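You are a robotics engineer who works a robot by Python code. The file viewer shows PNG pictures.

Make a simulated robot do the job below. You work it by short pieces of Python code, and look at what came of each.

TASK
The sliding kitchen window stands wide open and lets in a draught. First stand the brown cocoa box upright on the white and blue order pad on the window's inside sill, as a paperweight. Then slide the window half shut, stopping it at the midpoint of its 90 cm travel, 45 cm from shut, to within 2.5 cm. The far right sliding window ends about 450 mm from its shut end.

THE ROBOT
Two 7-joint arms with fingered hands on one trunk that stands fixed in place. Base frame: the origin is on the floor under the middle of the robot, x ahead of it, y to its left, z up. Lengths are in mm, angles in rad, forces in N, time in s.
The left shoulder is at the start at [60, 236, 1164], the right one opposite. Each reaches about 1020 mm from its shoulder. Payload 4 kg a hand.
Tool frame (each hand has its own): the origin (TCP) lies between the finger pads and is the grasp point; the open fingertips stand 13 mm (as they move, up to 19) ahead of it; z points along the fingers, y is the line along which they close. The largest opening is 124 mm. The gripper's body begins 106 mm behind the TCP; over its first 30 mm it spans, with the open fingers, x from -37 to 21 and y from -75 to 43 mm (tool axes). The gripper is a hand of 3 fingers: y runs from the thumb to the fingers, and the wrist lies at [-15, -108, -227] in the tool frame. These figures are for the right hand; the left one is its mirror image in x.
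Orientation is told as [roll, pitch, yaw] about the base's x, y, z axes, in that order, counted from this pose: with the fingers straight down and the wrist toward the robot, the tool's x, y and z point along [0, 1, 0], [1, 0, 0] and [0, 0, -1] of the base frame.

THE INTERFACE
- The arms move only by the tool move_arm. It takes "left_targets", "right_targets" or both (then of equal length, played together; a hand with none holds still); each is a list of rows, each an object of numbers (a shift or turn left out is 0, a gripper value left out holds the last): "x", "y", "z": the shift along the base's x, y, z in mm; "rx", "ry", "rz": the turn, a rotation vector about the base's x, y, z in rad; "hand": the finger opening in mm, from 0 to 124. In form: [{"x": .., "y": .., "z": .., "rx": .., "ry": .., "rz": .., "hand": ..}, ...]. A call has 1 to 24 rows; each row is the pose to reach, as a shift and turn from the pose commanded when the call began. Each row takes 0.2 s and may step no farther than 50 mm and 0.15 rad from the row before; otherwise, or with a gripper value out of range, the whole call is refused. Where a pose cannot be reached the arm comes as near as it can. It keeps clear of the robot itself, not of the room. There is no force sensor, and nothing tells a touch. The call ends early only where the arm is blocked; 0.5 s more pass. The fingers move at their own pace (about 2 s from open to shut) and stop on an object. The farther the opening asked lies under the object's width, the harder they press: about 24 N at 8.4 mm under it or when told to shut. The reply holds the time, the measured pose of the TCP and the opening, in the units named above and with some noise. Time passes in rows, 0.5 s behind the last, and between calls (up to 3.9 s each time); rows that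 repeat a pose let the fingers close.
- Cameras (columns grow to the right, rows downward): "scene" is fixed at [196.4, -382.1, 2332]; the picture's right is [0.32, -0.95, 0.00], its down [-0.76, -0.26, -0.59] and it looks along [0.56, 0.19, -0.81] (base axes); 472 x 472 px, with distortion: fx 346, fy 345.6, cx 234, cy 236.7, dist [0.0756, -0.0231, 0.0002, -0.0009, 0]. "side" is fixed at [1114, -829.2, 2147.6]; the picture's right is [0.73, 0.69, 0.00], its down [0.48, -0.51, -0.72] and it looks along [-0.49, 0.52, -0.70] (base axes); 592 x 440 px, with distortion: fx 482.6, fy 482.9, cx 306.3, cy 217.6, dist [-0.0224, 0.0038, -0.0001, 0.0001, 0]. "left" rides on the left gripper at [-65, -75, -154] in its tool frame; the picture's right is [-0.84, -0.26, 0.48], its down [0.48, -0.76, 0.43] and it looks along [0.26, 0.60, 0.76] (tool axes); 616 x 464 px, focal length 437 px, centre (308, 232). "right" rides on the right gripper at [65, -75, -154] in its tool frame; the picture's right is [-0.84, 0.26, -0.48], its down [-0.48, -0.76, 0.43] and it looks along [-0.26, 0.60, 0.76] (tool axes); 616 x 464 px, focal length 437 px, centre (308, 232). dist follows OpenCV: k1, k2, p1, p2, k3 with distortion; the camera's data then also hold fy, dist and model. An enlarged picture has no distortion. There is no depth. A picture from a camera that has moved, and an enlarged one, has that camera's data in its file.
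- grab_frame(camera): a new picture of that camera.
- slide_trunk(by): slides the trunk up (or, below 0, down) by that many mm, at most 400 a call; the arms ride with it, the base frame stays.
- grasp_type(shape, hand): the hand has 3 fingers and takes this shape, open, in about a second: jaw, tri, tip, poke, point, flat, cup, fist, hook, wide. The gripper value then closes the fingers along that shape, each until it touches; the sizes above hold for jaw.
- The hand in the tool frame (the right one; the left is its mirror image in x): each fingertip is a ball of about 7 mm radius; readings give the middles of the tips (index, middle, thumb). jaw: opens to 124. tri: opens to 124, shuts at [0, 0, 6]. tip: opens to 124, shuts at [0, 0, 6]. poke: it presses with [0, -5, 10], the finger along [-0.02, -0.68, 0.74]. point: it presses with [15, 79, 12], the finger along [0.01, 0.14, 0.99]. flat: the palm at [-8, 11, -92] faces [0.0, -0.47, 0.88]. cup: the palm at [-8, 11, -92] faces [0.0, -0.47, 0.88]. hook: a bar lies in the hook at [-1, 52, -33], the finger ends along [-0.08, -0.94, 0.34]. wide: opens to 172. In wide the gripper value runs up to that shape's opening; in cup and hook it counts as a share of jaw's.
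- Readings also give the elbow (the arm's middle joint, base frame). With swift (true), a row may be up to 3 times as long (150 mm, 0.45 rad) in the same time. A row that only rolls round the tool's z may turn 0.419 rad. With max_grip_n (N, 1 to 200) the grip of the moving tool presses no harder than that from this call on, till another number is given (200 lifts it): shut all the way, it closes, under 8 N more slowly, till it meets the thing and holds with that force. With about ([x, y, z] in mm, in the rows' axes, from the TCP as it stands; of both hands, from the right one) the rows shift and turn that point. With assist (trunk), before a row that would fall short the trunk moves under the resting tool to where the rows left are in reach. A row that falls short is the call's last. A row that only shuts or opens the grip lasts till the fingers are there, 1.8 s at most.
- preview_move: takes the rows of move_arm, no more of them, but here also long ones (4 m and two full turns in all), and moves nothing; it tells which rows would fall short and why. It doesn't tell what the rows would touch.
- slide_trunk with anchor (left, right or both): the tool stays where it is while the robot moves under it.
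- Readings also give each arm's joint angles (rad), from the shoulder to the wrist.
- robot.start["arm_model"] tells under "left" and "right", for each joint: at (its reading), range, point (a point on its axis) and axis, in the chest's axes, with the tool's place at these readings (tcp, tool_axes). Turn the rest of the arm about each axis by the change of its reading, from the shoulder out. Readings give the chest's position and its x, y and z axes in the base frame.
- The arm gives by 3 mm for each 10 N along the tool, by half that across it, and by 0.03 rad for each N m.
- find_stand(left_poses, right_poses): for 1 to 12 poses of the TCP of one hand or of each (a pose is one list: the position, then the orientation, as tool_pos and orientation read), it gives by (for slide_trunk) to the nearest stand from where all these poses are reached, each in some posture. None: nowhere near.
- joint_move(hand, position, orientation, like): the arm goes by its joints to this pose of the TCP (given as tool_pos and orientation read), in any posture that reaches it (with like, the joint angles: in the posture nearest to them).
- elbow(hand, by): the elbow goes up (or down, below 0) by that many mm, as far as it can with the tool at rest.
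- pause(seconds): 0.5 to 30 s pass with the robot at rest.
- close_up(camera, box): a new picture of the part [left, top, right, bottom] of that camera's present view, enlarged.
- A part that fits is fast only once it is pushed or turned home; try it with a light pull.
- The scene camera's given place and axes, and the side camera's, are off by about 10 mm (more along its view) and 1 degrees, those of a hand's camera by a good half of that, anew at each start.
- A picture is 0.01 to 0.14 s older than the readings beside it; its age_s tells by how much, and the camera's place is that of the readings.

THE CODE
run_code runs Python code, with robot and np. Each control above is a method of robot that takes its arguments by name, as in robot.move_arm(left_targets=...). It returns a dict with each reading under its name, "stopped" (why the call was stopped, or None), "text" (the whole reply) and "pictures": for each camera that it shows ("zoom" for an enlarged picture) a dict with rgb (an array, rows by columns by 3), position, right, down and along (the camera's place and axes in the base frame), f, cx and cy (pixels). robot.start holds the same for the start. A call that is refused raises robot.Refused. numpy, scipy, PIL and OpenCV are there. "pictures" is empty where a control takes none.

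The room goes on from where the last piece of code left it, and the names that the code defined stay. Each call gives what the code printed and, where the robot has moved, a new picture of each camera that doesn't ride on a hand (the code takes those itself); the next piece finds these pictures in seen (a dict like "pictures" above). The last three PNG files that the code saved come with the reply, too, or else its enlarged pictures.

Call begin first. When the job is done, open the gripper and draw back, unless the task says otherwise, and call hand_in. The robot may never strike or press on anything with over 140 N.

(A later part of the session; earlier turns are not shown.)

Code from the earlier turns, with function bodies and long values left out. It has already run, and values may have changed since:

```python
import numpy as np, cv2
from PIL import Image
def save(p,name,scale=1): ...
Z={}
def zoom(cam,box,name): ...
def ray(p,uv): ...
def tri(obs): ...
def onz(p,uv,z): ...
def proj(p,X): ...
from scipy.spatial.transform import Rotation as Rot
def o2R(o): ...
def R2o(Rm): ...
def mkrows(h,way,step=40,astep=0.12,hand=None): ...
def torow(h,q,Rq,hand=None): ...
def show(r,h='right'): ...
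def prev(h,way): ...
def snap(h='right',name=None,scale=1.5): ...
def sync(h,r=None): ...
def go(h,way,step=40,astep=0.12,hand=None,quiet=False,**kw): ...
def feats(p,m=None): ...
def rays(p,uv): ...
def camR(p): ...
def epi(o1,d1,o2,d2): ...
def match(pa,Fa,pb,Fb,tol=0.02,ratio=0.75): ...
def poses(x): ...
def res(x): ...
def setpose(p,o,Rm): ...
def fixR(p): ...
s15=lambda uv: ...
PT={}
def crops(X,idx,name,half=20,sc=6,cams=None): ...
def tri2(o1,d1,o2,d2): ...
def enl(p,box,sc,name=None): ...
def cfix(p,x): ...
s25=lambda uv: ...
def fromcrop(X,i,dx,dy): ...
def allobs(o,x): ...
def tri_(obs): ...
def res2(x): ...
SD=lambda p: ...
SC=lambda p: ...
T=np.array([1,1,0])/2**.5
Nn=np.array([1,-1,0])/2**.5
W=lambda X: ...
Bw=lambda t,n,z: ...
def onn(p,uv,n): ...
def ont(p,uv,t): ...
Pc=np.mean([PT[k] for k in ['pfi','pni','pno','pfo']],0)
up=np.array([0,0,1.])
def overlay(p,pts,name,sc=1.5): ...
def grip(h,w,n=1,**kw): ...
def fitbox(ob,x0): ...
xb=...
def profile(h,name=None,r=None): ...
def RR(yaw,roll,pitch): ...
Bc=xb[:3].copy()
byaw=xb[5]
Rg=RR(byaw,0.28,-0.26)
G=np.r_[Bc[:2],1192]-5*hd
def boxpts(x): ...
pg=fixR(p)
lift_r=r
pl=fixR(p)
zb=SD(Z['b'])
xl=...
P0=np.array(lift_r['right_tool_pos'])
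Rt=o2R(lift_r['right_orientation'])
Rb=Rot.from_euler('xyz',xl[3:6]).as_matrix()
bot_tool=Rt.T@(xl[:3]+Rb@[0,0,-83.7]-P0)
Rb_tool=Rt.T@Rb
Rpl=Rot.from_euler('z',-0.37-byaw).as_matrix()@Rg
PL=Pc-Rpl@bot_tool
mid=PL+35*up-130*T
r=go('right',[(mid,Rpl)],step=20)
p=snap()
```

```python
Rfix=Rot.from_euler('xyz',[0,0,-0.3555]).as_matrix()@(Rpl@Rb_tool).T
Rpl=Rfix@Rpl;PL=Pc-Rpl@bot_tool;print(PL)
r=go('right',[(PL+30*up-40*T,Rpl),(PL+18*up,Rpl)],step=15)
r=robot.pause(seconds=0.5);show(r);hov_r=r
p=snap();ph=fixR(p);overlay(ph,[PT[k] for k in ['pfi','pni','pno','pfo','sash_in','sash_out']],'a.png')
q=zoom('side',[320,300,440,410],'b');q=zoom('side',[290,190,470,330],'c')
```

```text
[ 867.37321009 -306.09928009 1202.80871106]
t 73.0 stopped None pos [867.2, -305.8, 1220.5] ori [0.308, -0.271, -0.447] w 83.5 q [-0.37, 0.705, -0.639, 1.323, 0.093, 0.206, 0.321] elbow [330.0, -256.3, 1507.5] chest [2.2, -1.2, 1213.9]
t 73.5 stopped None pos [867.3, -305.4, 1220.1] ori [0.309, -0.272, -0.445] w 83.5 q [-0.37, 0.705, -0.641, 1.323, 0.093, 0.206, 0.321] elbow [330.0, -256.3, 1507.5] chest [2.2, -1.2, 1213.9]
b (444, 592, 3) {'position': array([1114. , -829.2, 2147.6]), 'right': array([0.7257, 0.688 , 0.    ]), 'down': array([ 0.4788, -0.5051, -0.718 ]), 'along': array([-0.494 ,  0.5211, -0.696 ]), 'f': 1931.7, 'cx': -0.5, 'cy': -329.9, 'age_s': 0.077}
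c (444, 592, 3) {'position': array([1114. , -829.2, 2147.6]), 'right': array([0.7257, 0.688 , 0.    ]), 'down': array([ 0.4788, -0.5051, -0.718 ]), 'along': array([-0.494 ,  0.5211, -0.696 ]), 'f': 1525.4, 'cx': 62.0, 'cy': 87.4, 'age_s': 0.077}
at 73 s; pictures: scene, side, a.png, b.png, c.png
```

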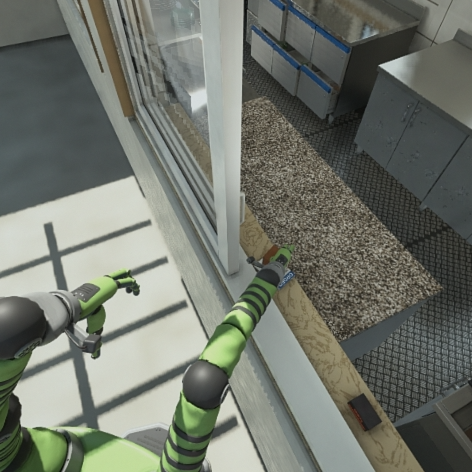

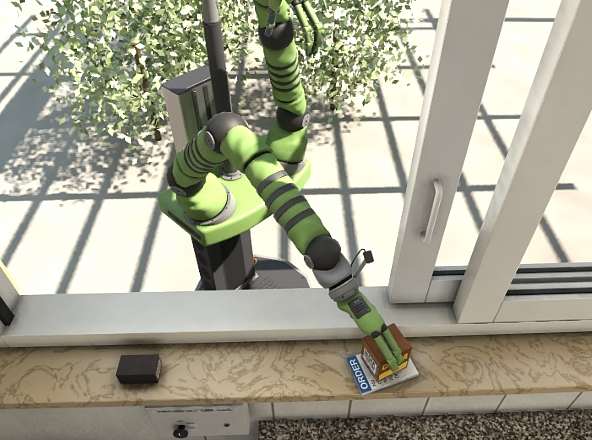

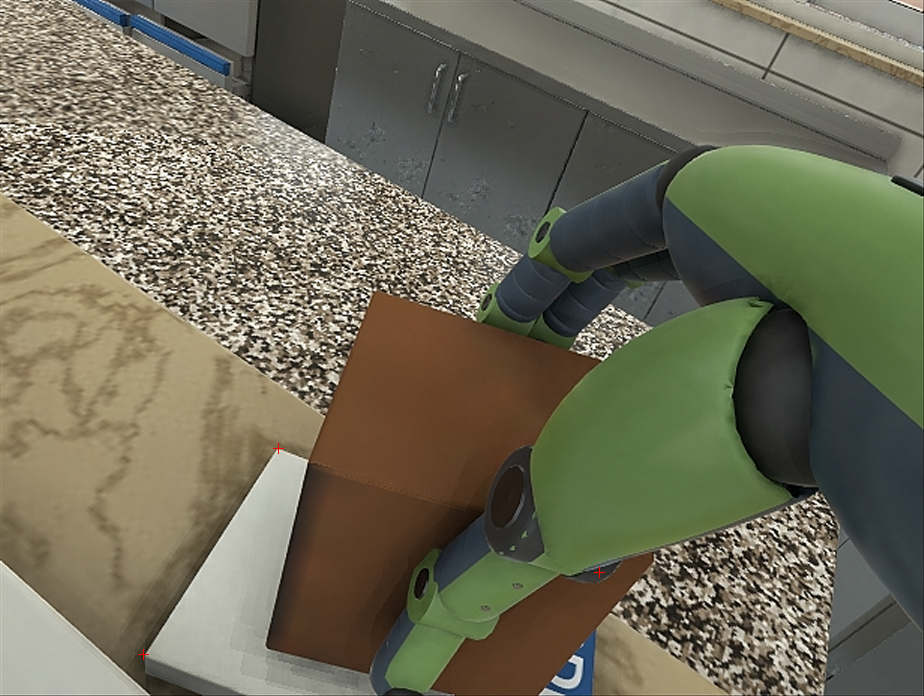

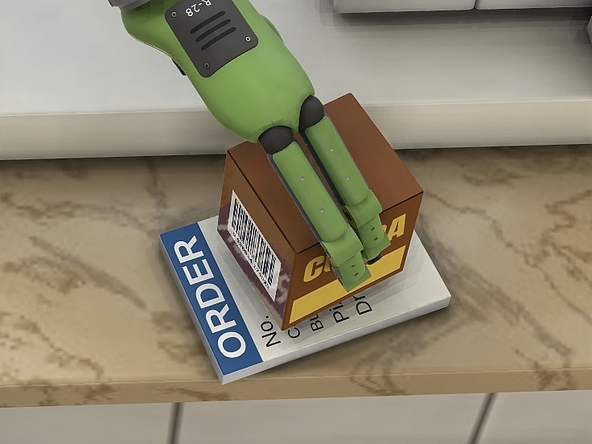

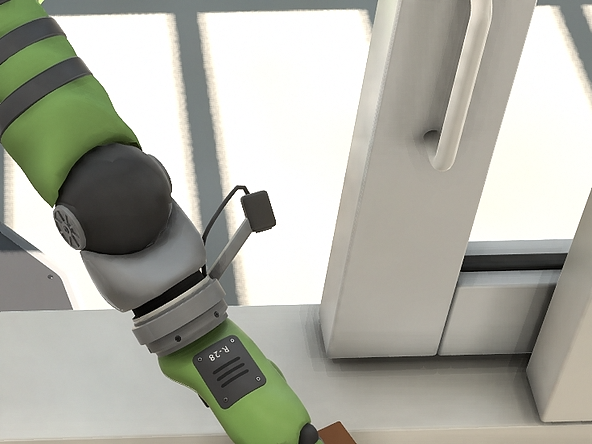

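```python
zb=SD(Z['b'])
xl=fitbox([(ph,'A',s15((308,461))),(ph,'B',s15((373,291))),(ph,'Ab',s15((267,648))),(zb,'A',(351,92)),(zb,'B',(424,191)),(zb,'C',(296,255)),(zb,'D',(227,151)),(zb,'Bb',(403,270)),(zb,'Cb',(281,331))],np.r_[Pc+100*up,0,0,-0.35])
P0=np.array(hov_r['right_tool_pos']);Rt=o2R(hov_r['right_orientation'])
Rb=Rot.from_euler('xyz',xl[3:6]).as_matrix()
bot_tool=Rt.T@(xl[:3]+Rb@[0,0,-83.7]-P0);Rb_tool=Rt.T@Rb;print(bot_tool)
Rpl=Rot.from_euler('z',-0.44).as_matrix()@Rb_tool.T;PL=Pc-Rpl@bot_tool;print(PL,R2o(Rpl))
r=go('right',[(PL+10*up,Rpl)],step=5,astep=0.04)
r=go('right',[(PL-1.5*up,Rpl)],step=2.5)
r=robot.pause(seconds=0.5);show(r);hov_r=r
p=snap();ph=fixR(p);overlay(ph,[PT[k] for k in ['pfi','pni','pno','pfo','sash_in','sash_out']],'a.png')
q=zoom('side',[320,300,440,410],'b')
```

```text
top centre [ 871.9 -309.2 1249.3] rpy [ 0.02   0.005 -0.355] h 84.3 rms 0.42
[-16.18748416  -9.60582237  51.44249052]
[ 866.89931129 -304.58707351 1201.98463813] [ 0.28852181 -0.27859175 -0.52432637]
t 75.6 stopped None pos [867.8, -306.6, 1213.4] ori [0.286, -0.279, -0.522] w 83.3 q [-0.485, 0.775, -0.813, 1.337, 0.106, 0.197, 0.445] elbow [336.2, -219.2, 1501.9] chest [2.2, -1.1, 1213.9]
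t 77.0 stopped None pos [868.5, -305.2, 1204.0] ori [0.286, -0.282, -0.525] w 78.3 q [-0.476, 0.782, -0.805, 1.347, 0.108, 0.178, 0.445] elbow [336.4, -218.2, 1502.1] chest [1.9, -1.0, 1214.0]
t 77.5 stopped None pos [868.6, -305.2, 1203.9] ori [0.286, -0.282, -0.525] w 78.3 q [-0.475, 0.782, -0.803, 1.347, 0.108, 0.176, 0.443] elbow [335.7, -219.9, 1502.0] chest [1.7, -0.9, 1213.9]
b (444, 592, 3) {'position': array([1114. , -829.2, 2147.6]), 'right': array([0.7257, 0.688 , 0.    ]), 'down': array([ 0.4788, -0.5051, -0.718 ]), 'along': array([-0.494 ,  0.5211, -0.696 ]), 'f': 1931.7, 'cx': -0.5, 'cy': -329.9, 'age_s': 0.073}
at 77 s; pictures: scene, side, a.png, b.png
```

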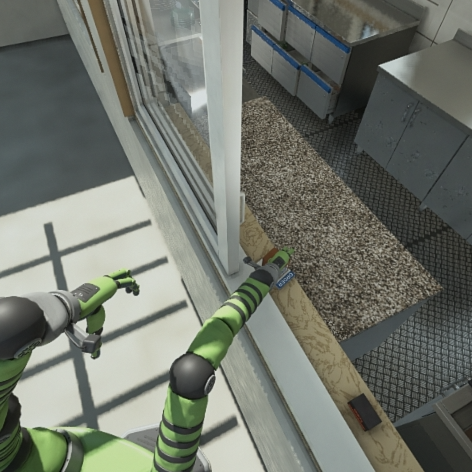

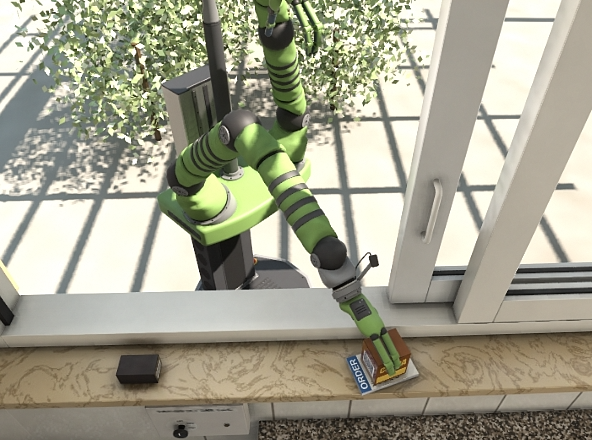

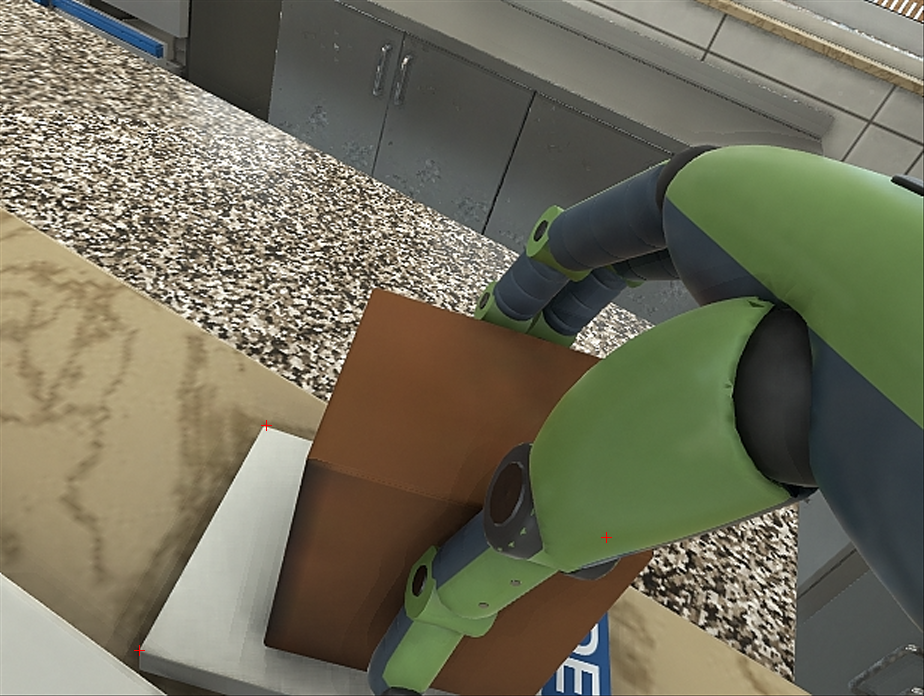

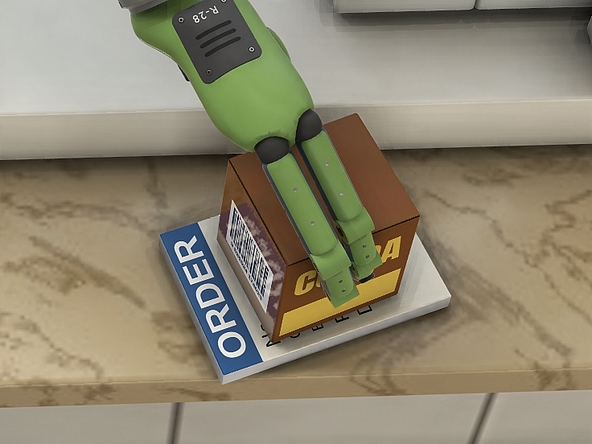

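```python
zb=SD(Z['b'])
xl=fitbox([(ph,'A',s15((308,457))),(ph,'B',s15((374,287))),(ph,'Ab',s15((265,645))),(zb,'A',(357,112)),(zb,'B',(420,214)),(zb,'C',(287,265)),(zb,'D',(227,158)),(zb,'Bb',(399,291)),(zb,'Cb',(272,341))],np.r_[Pc+84*up,0,0,-0.44])
assert xl[2]-xl[6]<1151
r=go('right',[(PL+0.5*up,Rpl)])
for w in (84,90,97,104): r=robot.move_arm(right_targets=[dict(hand=w)])
show(r);print(r['right_fingertips'])
r=go('right',[(PL+20*up,Rpl),(PL+70*up,Rpl)],step=10)
p=snap();ph=fixR(p);overlay(ph,[PT[k] for k in ['pfi','pni','pno','pfo','sash_in','sash_out']],'a.png')
q=zoom('side',[320,300,440,410],'b')
```

```text
top centre [ 872.3 -307.9 1233. ] rpy [ 0.008 -0.003 -0.44 ] h 83.3 rms 0.42
t 77.8 stopped None pos [868.6, -305.3, 1204.0] ori [0.286, -0.282, -0.525] w 78.3 q [-0.475, 0.782, -0.803, 1.347, 0.108, 0.178, 0.443] elbow [335.7, -219.9, 1502.0] chest [1.7, -0.9, 1213.9]
t 81.7 stopped None pos [868.1, -305.4, 1202.9] ori [0.286, -0.279, -0.523] w 103.8 q [-0.476, 0.782, -0.805, 1.349, 0.108, 0.176, 0.445] elbow [340.2, -219.6, 1496.6] chest [2.1, -1.1, 1213.9]
[[8.1, 59.5, 5.6], [-8.9, 58.9, 4.8], [-0.3, -59.8, 4.0]]
t 83.7 stopped None pos [868.5, -305.0, 1272.8] ori [0.286, -0.279, -0.523] w 103.8 q [-0.515, 0.737, -0.843, 1.246, 0.091, 0.332, 0.45] elbow [322.2, -225.5, 1512.4] chest [2.1, -1.1, 1213.9]
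b (444, 592, 3) {'position': array([1114. , -829.2, 2147.6]), 'right': array([0.7257, 0.688 , 0.    ]), 'down': array([ 0.4788, -0.5051, -0.718 ]), 'along': array([-0.494 ,  0.5211, -0.696 ]), 'f': 1931.7, 'cx': -0.5, 'cy': -329.9, 'age_s': 0.057}
at 84 s; pictures: scene, side, a.png, b.png
```

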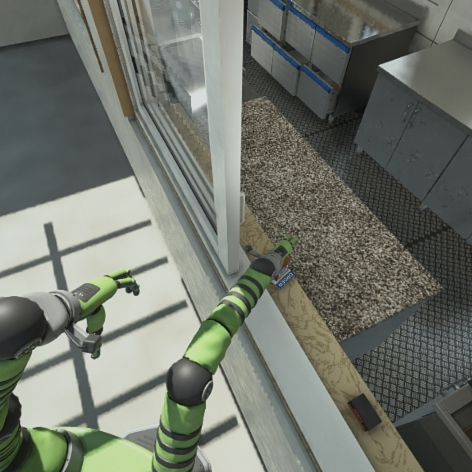

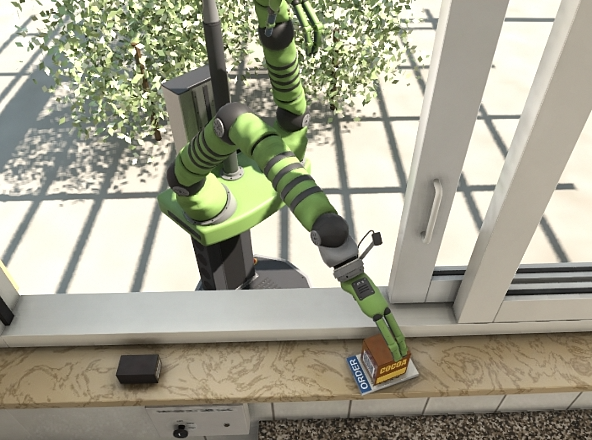

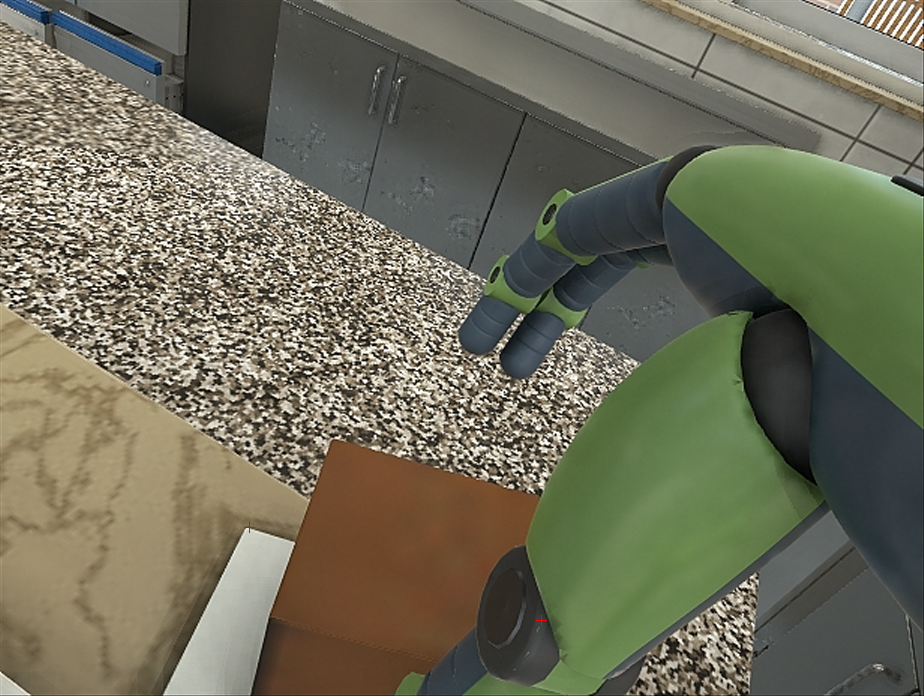

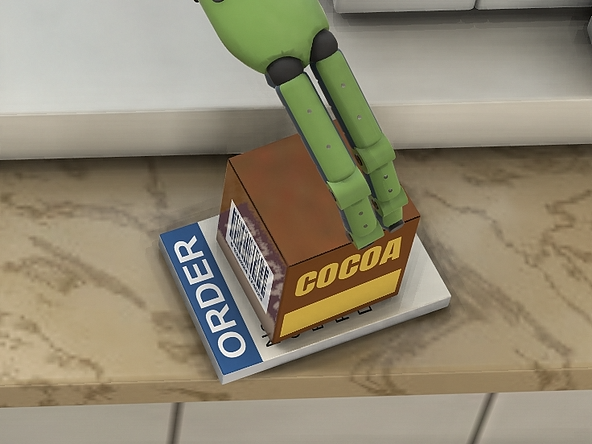

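```python
r=go('right',[(PL+100*up-30*T,Rpl),(Bw(220,800,1380),Rpl)],step=25)
def RW(phi,tilt=0):
    z=np.cos(phi)*T-np.sin(phi)*Nn;y=np.sin(phi)*T+np.cos(phi)*Nn
    return Rot.from_rotvec(tilt*T).as_matrix()@np.array([up,y,z]).T
print(RW(0,0.7)[:,0]@Nn)
bar=np.array([-1,48,-30.])
def Hpose(t,n,z,phi): 
    Rm=RW(phi);return (Bw(t,n,z)-Rm@bar,Rm)
phi=np.radians(25)
prev('right',[(Bw(150,760,1480),RW(0,0.7)),Hpose(250,760,1507,phi),Hpose(485,760,1507,phi),Hpose(485,722,1507,phi),Hpose(250,722,1507,phi),Hpose(10,722,1507,phi),Hpose(30,770,1507,phi),Hpose(-120,770,1507,phi)])
zoom('side',[320,300,440,410],'b');
```

```text
t 86.9 stopped None pos [722.7, -410.9, 1381.2] ori [0.286, -0.279, -0.525] w 103.8 q [-0.744, 0.286, -1.025, 1.518, -0.113, 0.417, 0.358] elbow [181.4, -303.7, 1587.8] chest [1.3, -1.4, 1213.7]
0.6442176872376909
every row is in reach
right fingertips at the last pose, as now bent (base frame): [[483.0, -601.0, 1517.0], [483.0, -601.0, 1500.0], [371.0, -561.0, 1509.0]]
b (444, 592, 3) {'position': array([1114. , -829.2, 2147.6]), 'right': array([0.7257, 0.688 , 0.    ]), 'down': array([ 0.4788, -0.5051, -0.718 ]), 'along': array([-0.494 ,  0.5211, -0.696 ]), 'f': 1931.7, 'cx': -0.5, 'cy': -329.9, 'age_s': 0.054}
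at 87 s; pictures: scene, side, b.png
```

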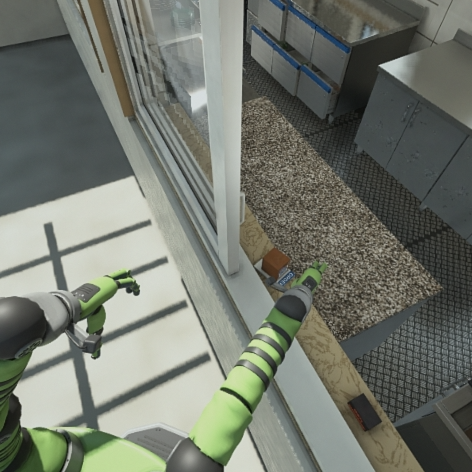

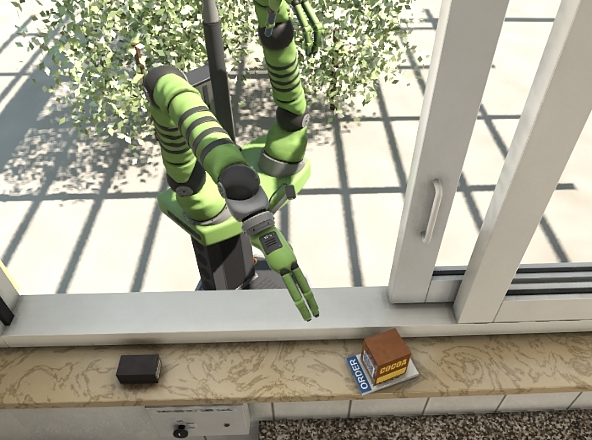

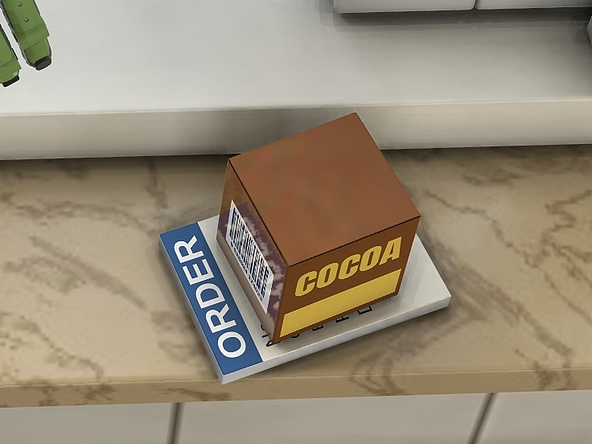

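```python
r=go('right',[(Bw(150,760,1480),RW(0,0.7))],astep=0.1);print('elbow tnz',W(r['right_elbow']))
r=robot.grasp_type(shape='hook',hand='right');print(r['right_fingertips'],r['right_gripper_width'])
ims=[profile('right')]
for w in (100,75,50):
    robot.move_arm(right_targets=[dict(hand=w)]*2,max_grip_n=200);ims.append(profile('right'))
robot.move_arm(right_targets=[dict(hand=124)]*2)
Image.fromarray(np.vstack([np.hstack(ims[:2]),np.hstack(ims[2:])])).save('a.png')
p=snap(name='c.png');hv=[fixR(p)]
```

```text
t 90.7 stopped None pos [644.2, -430.8, 1480.6] ori [1.565, 0.697, -0.789] w 103.8 q [-0.511, -0.086, -0.862, 1.712, 0.728, 0.565, 0.859] elbow [67.2, -402.9, 1579.0] chest [1.9, -1.6, 1213.9]
elbow tnz [-237.4  332.4 1579. ]
[[7.0, 40.8, -14.2], [-10.6, 46.9, -5.5], [58.8, 70.8, -47.8]] 40.3
39.8 [[7.3, 39.1, -17.0], [-11.0, 41.2, -9.3], [58.8, 70.8, -47.8]]
31.9 [[6.7, 25.1, -24.9], [-11.4, 27.9, -16.7], [57.3, 71.1, -47.5]]
24.1 [[5.6, 15.3, -33.6], [-10.7, 15.0, -28.2], [57.8, 70.9, -47.7]]
16.1 [[6.2, 8.0, -44.9], [-10.2, 7.4, -39.5], [58.6, 70.4, -47.9]]
at 99 s; pictures: scene, side, a.png, c.png
```

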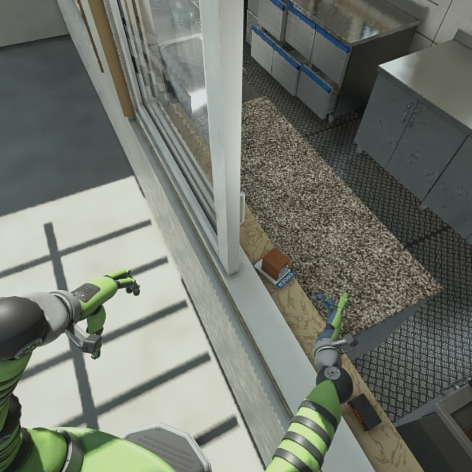

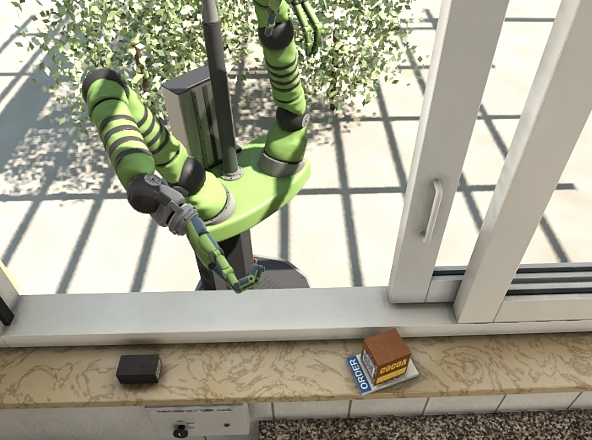

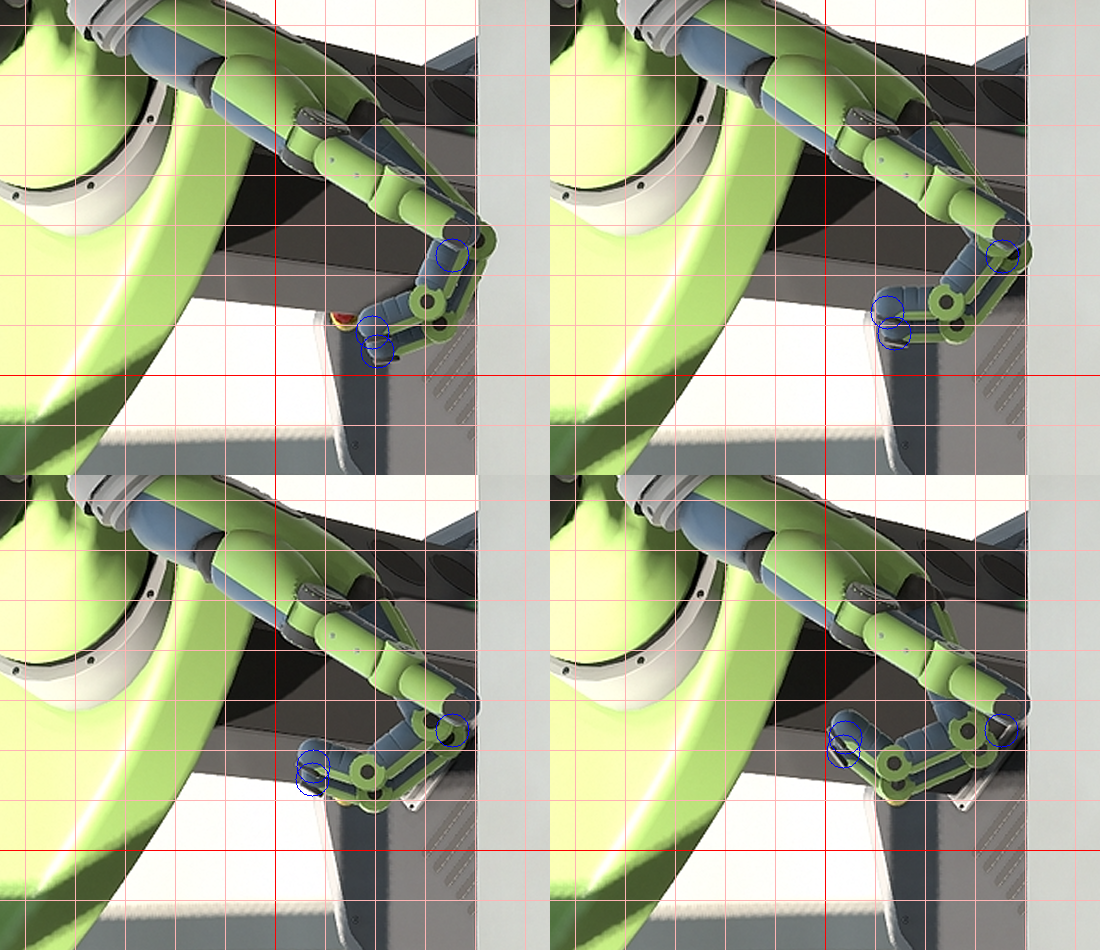

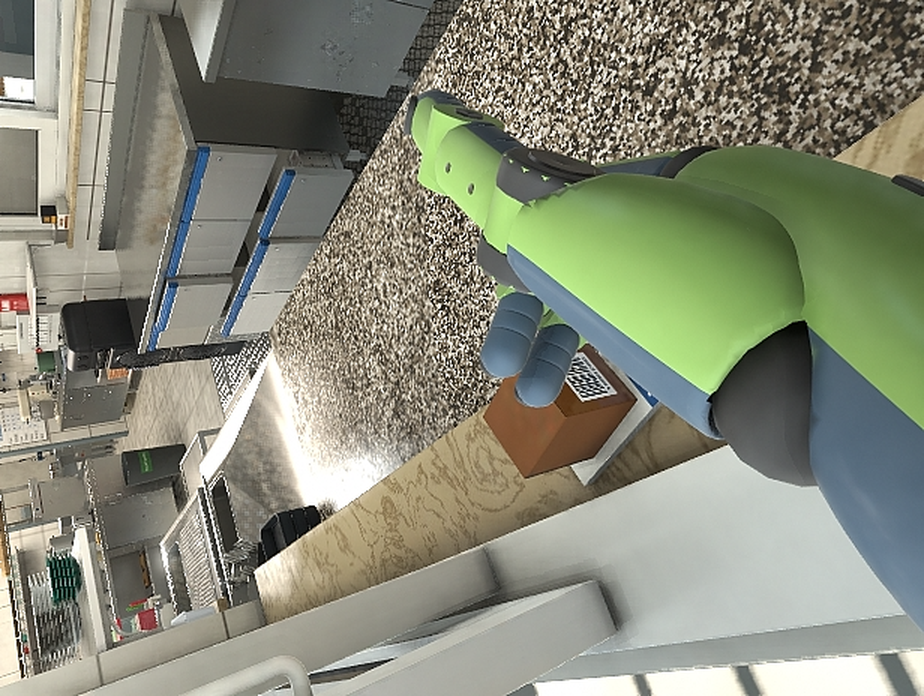

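```python
bar=np.array([0,41,-40.]);HZ=1510
r=go('right',[Hpose(220,758,HZ,phi)],astep=0.1);print('elbow tnz',W(r['right_elbow']))
robot.pause(seconds=0.5)
hp=[Bw(472,722,z) for z in (1445,1510,1570)]+[Bw(472,694,z) for z in (1437,1577)]+[Bw(432,n,z) for n in(653,694) for z in (1400,1500)]
p=snap();hv.append(fixR(p));overlay(hv[-1],hp,'a.png')
r=go('right',[Hpose(330,758,HZ,phi)],step=25);print('elbow tnz',W(r['right_elbow']))
robot.pause(seconds=0.5)
p=snap();hv.append(fixR(p));overlay(hv[-1],hp,'b.png')
```

```text
t 101.0 stopped None pos [667.1, -329.5, 1511.7] ori [1.57, -0.002, -0.353] w 39.6 q [-0.559, 0.192, -1.045, 1.656, 1.628, 1.035, -0.401] elbow [160.4, -348.8, 1586.2] chest [2.4, -1.4, 1213.9]
elbow tnz [-133.2  360.1 1586.2]
t 103.2 stopped None pos [745.7, -252.3, 1511.4] ori [1.57, -0.002, -0.351] w 39.6 q [-0.564, 0.384, -0.974, 1.532, 1.787, 0.962, -0.387] elbow [219.9, -298.3, 1573.7] chest [2.1, -1.2, 1213.7]
elbow tnz [ -55.4  366.4 1573.7]
at 104 s; pictures: scene, side, a.png, b.png
```

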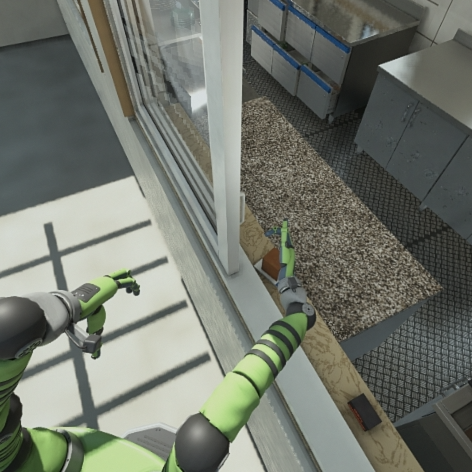

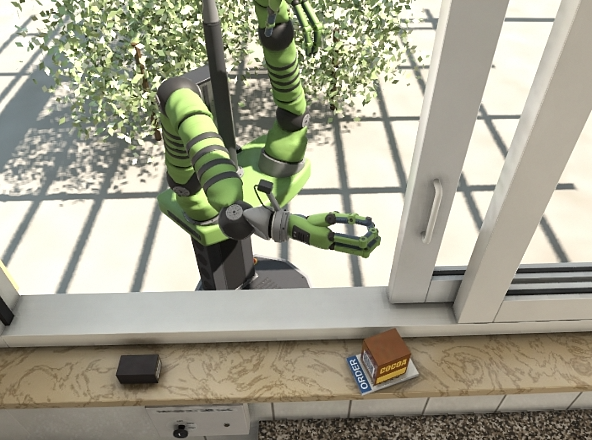

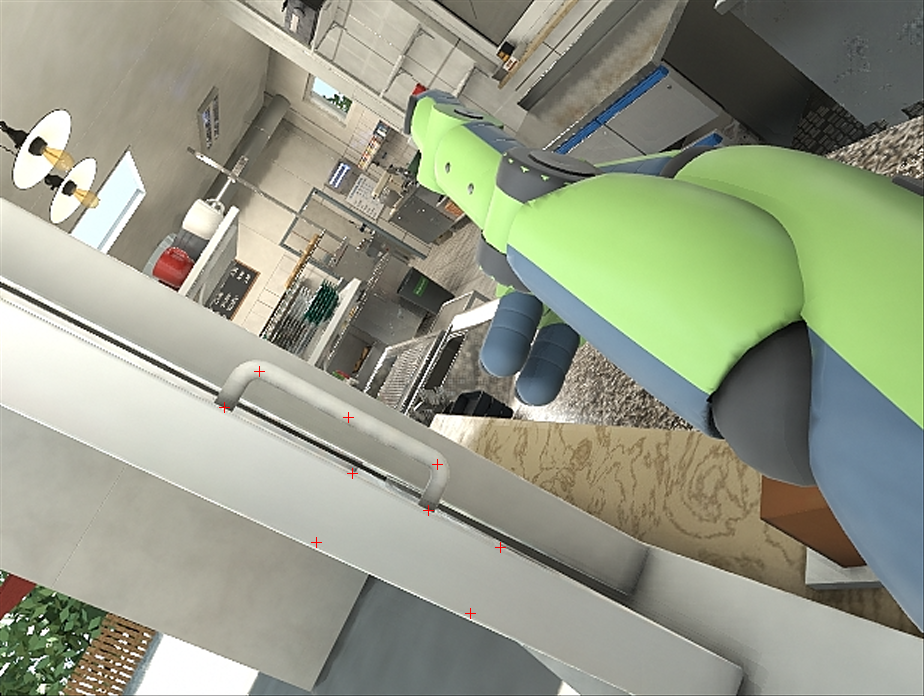

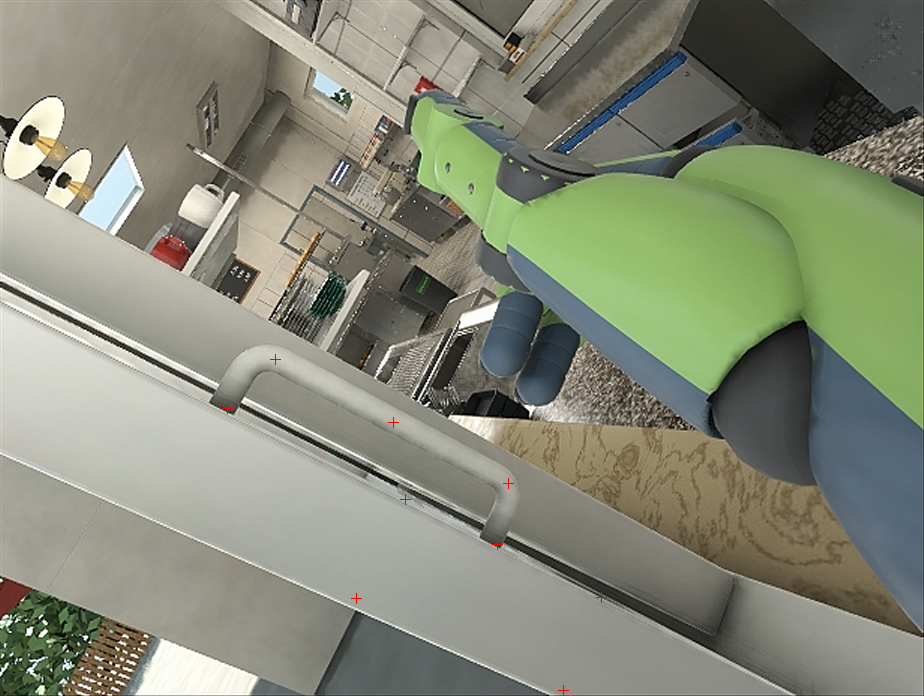

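```python
NB=725.5
print([ont(hv[-1],s15(uv),472) for uv in [(397,415),(320,374),(470,459)]])
r=go('right',[Hpose(420,NB+38,HZ,phi)],step=20)
r=go('right',[Hpose(476,NB+38,HZ,phi)],step=10);print('elbow tnz',W(r['right_elbow']))
def tips(r,h='right'):
    Rt=o2R(r[h+'_orientation']);return [W(np.array(r[h+'_tool_pos'])+Rt@np.array(t)).tolist() for t in r[h+'_fingertips']]
print(tips(r))
hp=[Bw(472,NB,z) for z in (1445,1510,1570)]+[Bw(472,695,z) for z in (1437,1577)]
p=snap();hv.append(fixR(p));overlay(hv[-1],hp,'a.png')
zoom('side',[370,160,490,270],'b');zoom('scene',[215,175,295,255],'c');
```

```text
[array([ 472. ,  725.6, 1509.9]), array([ 472. ,  725.5, 1549.9]), array([ 472. ,  723.6, 1468.2])]
t 105.2 stopped None pos [812.8, -190.7, 1512.4] ori [1.572, -0.002, -0.351] w 39.6 q [-0.518, 0.557, -0.892, 1.342, 1.866, 0.887, -0.318] elbow [275.5, -263.7, 1548.3] chest [2.5, -0.9, 1213.7]
t 107.7 stopped None pos [852.2, -151.5, 1510.3] ori [1.572, -0.002, -0.353] w 39.6 q [-0.503, 0.67, -0.871, 1.199, 1.901, 0.838, -0.253] elbow [309.4, -242.6, 1525.6] chest [2.8, -1.1, 1213.6]
elbow tnz [  47.2  390.3 1525.6]
[[496.6, 752.1, 1517.8], [504.9, 752.2, 1500.3], [481.4, 793.6, 1569.0]]
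b (444, 592, 3) {'position': array([1114. , -829.2, 2147.6]), 'right': array([0.7257, 0.688 , 0.    ]), 'down': array([ 0.4788, -0.5051, -0.718 ]), 'along': array([-0.494 ,  0.5211, -0.696 ]), 'f': 1942.1, 'cx': -203.3, 'cy': 232.3, 'age_s': 0.085}
c (472, 472, 3) {'position': array([ 196.4, -382.1, 2332. ]), 'right': array([ 0.3212, -0.947 ,  0.    ]), 'down': array([-0.7632, -0.2588, -0.5921]), 'along': array([ 0.5607,  0.1902, -0.8059]), 'f': 2043.2, 'cx': 112.2, 'cy': 363.6, 'age_s': 0.075}
at 108 s; pictures: scene, side, a.png, b.png, c.png
```

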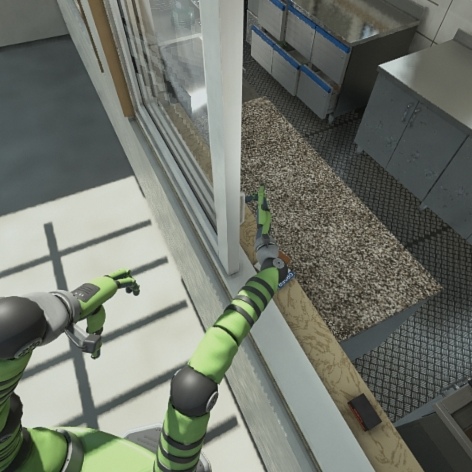

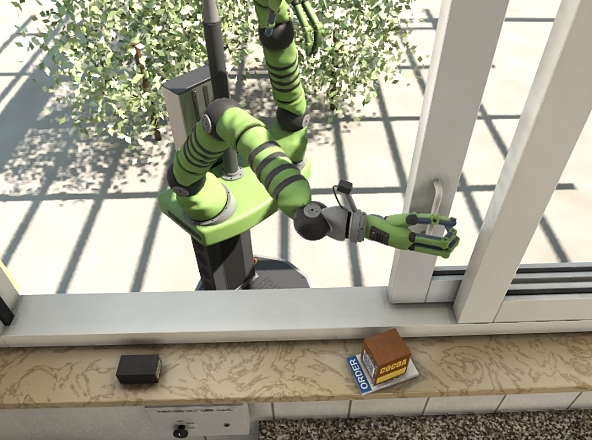

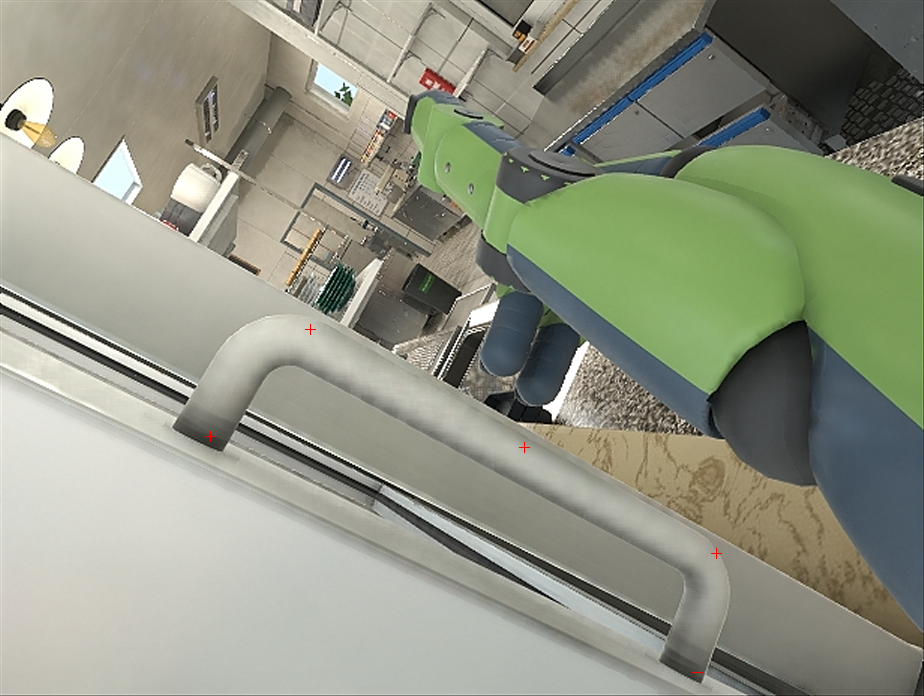

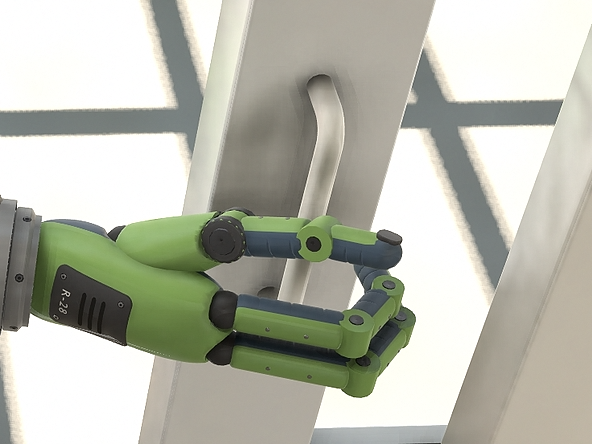

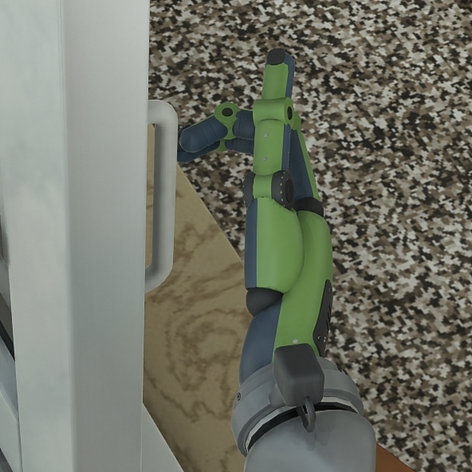

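```python
r=go('right',[Hpose(477,NB,HZ,phi)],step=6);print(tips(r))
r=grip('right',106,2);print(tips(r))
p=snap();hv.append(fixR(p));overlay(hv[-1],hp,'a.png')
zoom('side',[370,160,490,270],'b');zoom('scene',[215,175,295,255],'c');
```

```text
t 109.6 stopped None pos [826.5, -124.5, 1510.6] ori [1.572, -0.002, -0.353] w 39.6 q [-0.595, 0.602, -0.864, 1.332, 1.925, 0.784, -0.347] elbow [281.4, -238.6, 1547.5] chest [2.6, -1.0, 1213.6]
[[497.6, 714.9, 1518.1], [505.9, 714.9, 1500.6], [482.3, 756.4, 1569.3]]
t 110.6 stopped None pos [826.4, -124.5, 1510.7] ori [1.572, -0.002, -0.353] w 34.2 q [-0.595, 0.602, -0.864, 1.332, 1.923, 0.785, -0.346] elbow [280.3, -236.4, 1549.4] chest [2.6, -1.1, 1213.6]
[[7.2, 28.2, -21.6], [-10.7, 30.9, -14.0], [58.6, 70.4, -47.9]]
[[488.5, 707.0, 1517.9], [496.6, 706.3, 1500.0], [482.2, 756.3, 1569.4]]
b (444, 592, 3) {'position': array([1114. , -829.2, 2147.6]), 'right': array([0.7257, 0.688 , 0.    ]), 'down': array([ 0.4788, -0.5051, -0.718 ]), 'along': array([-0.494 ,  0.5211, -0.696 ]), 'f': 1942.1, 'cx': -203.3, 'cy': 232.3, 'age_s': 0.048}
c (472, 472, 3) {'position': array([ 196.4, -382.1, 2332. ]), 'right': array([ 0.3212, -0.947 ,  0.    ]), 'down': array([-0.7632, -0.2588, -0.5921]), 'along': array([ 0.5607,  0.1902, -0.8059]), 'f': 2043.2, 'cx': 112.2, 'cy': 363.6, 'age_s': 0.105}
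at 111 s; pictures: scene, side, a.png, b.png, c.png
```

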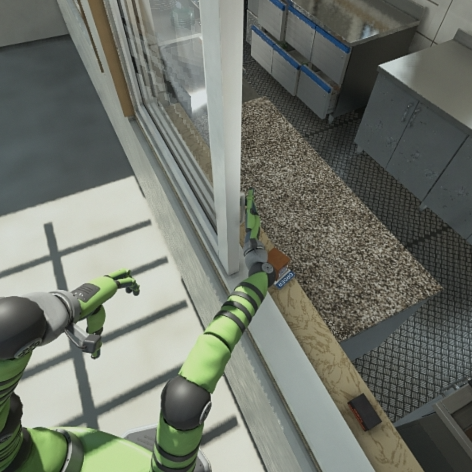

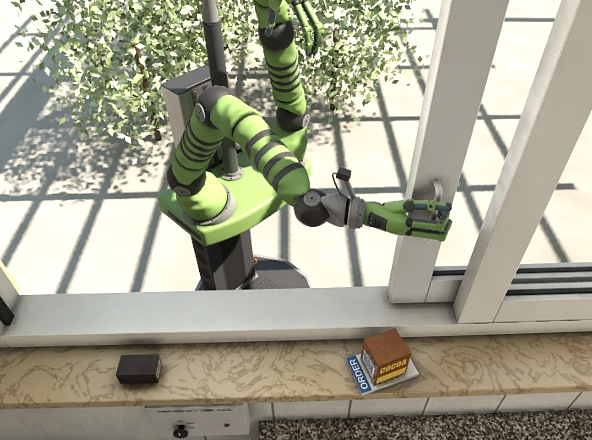

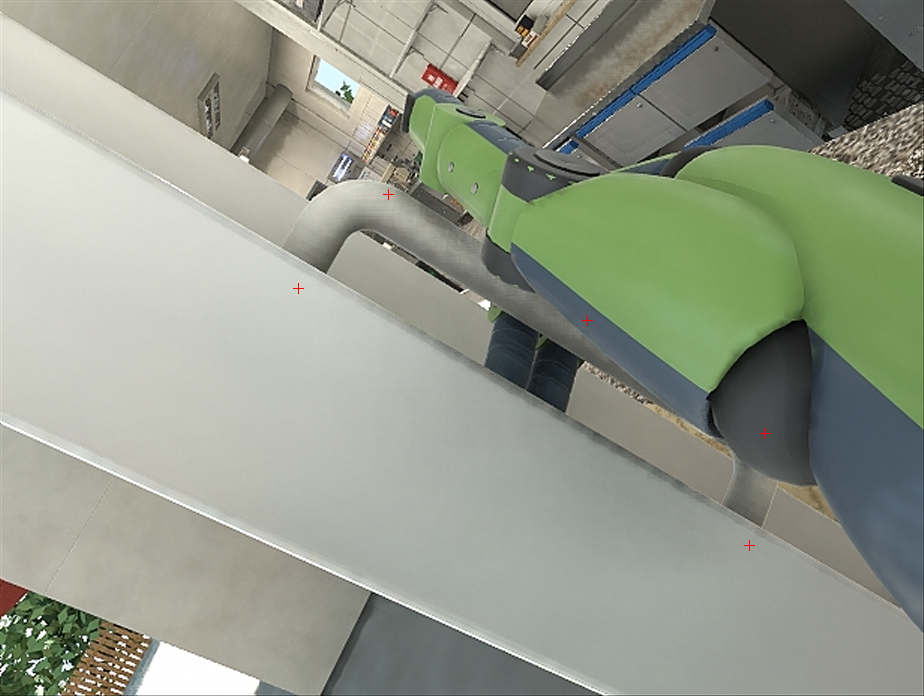

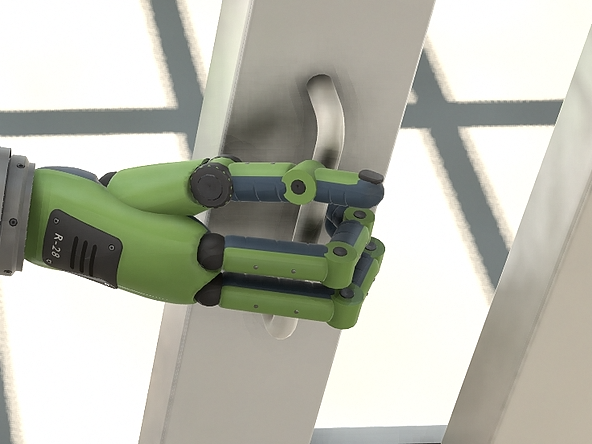

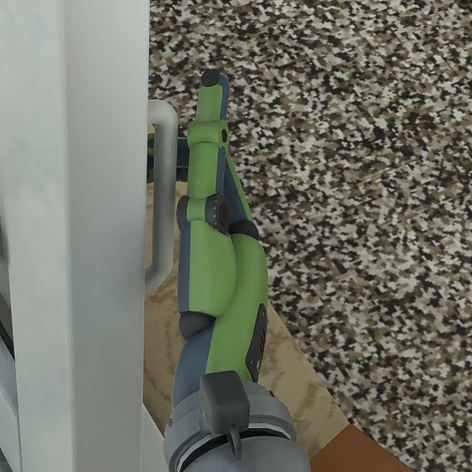

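```python
def barpos(r): return W(np.array(r['right_tool_pos'])+o2R(r['right_orientation'])@bar)
r=go('right',[Hpose(452,NB,HZ,phi)],step=3);print(barpos(r),tips(r),r['right_fingertips'])
p=snap(name='a.png')
z=SD(zoom('side',[380,255,490,340],'b'))
print(W(onz(z,(61,249),1194)))
```

```text
t 113.1 stopped None pos [811.2, -135.6, 1511.0] ori [1.568, -0.004, -0.329] w 34.6 q [-0.613, 0.565, -0.897, 1.382, 1.904, 0.833, -0.356] elbow [265.4, -244.0, 1552.8] chest [1.9, -0.4, 1213.3]
[ 459.9  723.9 1511.3] [[469.5, 705.5, 1517.6], [478.8, 703.4, 1500.5], [467.2, 754.9, 1570.5]] [[6.4, 28.7, -23.3], [-10.7, 30.9, -14.0], [59.1, 72.3, -47.3]]
b (444, 592, 3) {'position': array([1114. , -829.2, 2147.6]), 'right': array([0.7257, 0.688 , 0.    ]), 'down': array([ 0.4788, -0.5051, -0.718 ]), 'along': array([-0.494 ,  0.5211, -0.696 ]), 'f': 2508.0, 'cx': -375.2, 'cy': -194.6, 'age_s': 0.096}
[ 432.9  694.1 1194. ]
at 113 s; pictures: scene, side, a.png, b.png
```

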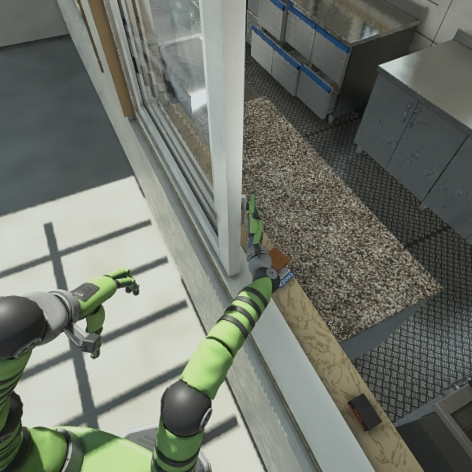

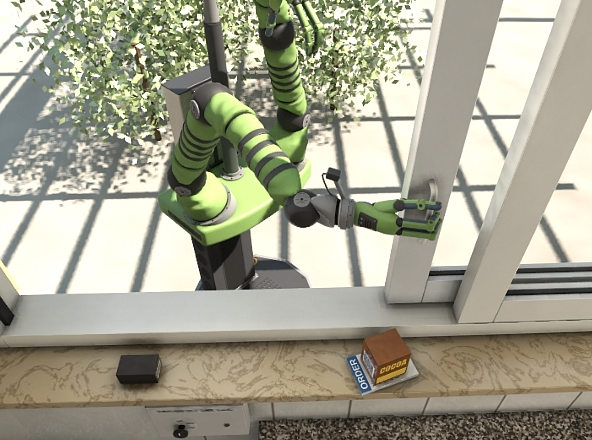

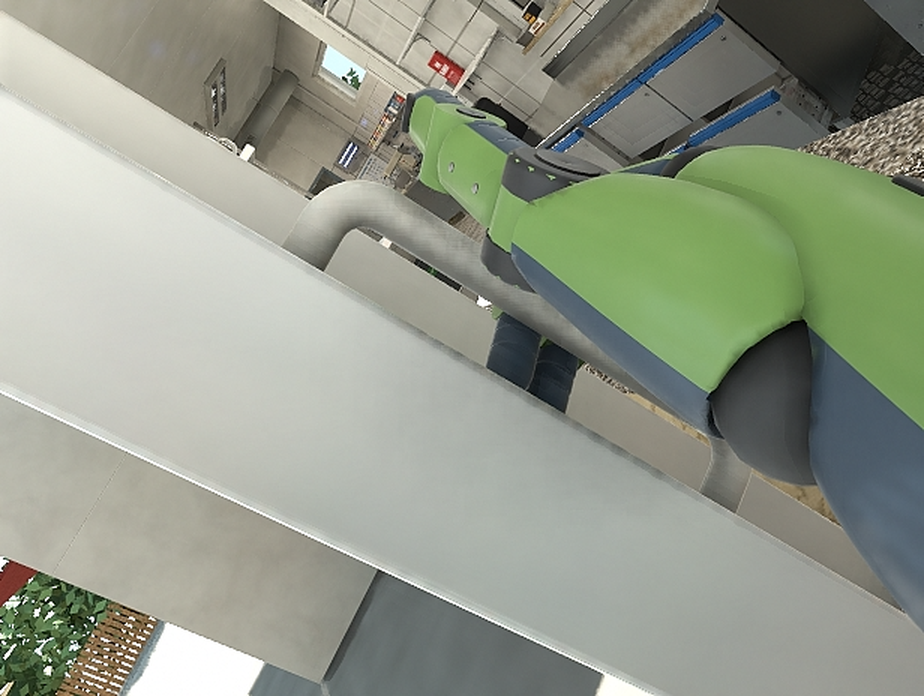

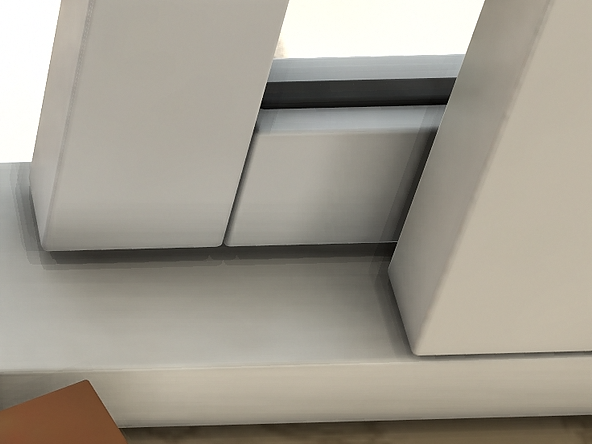

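```python
prev('right',[Hpose(t,NB,HZ,phi) for t in (350,250,150,50,0)])
r=go('right',[Hpose(360,NB,HZ,phi)],step=7);print(barpos(r),tips(r),W(r['right_elbow']))
if not r.get('fail') and abs(barpos(r)[0]-368)<8:
    r=go('right',[Hpose(250,NB,HZ,phi)],step=8);print(barpos(r),tips(r),W(r['right_elbow']))
p=snap(name='a.png')
```

```text
every row is in reach
right fingertips at the last pose, as now bent (base frame): [[508.0, -493.0, 1518.0], [513.0, -487.0, 1501.0], [539.0, -531.0, 1570.0]]
t 116.5 stopped None pos [743.9, -203.6, 1511.4] ori [1.566, -0.002, -0.332] w 34.3 q [-0.648, 0.379, -0.962, 1.578, 1.813, 0.895, -0.428] elbow [211.7, -288.7, 1578.7] chest [1.4, -0.7, 1213.7]
[ 364.1  724.4 1511.7] [[374.4, 705.3, 1518.6], [383.0, 703.9, 1500.8], [371.4, 755.5, 1570.9]] [ -54.4  353.8 1578.7]
t 119.8 stopped None pos [667.6, -281.5, 1511.4] ori [1.566, -0.002, -0.332] w 34.1 q [-0.656, 0.15, -1.018, 1.724, 1.63, 0.929, -0.445] elbow [146.9, -349.7, 1589.0] chest [2.8, -1.3, 1214.1]
[ 255.   725.5 1511.7] [[265.3, 706.4, 1518.6], [273.9, 705.1, 1500.8], [262.4, 756.6, 1570.9]] [-143.4  351.1 1589. ]
at 120 s; pictures: scene, side, a.png
```

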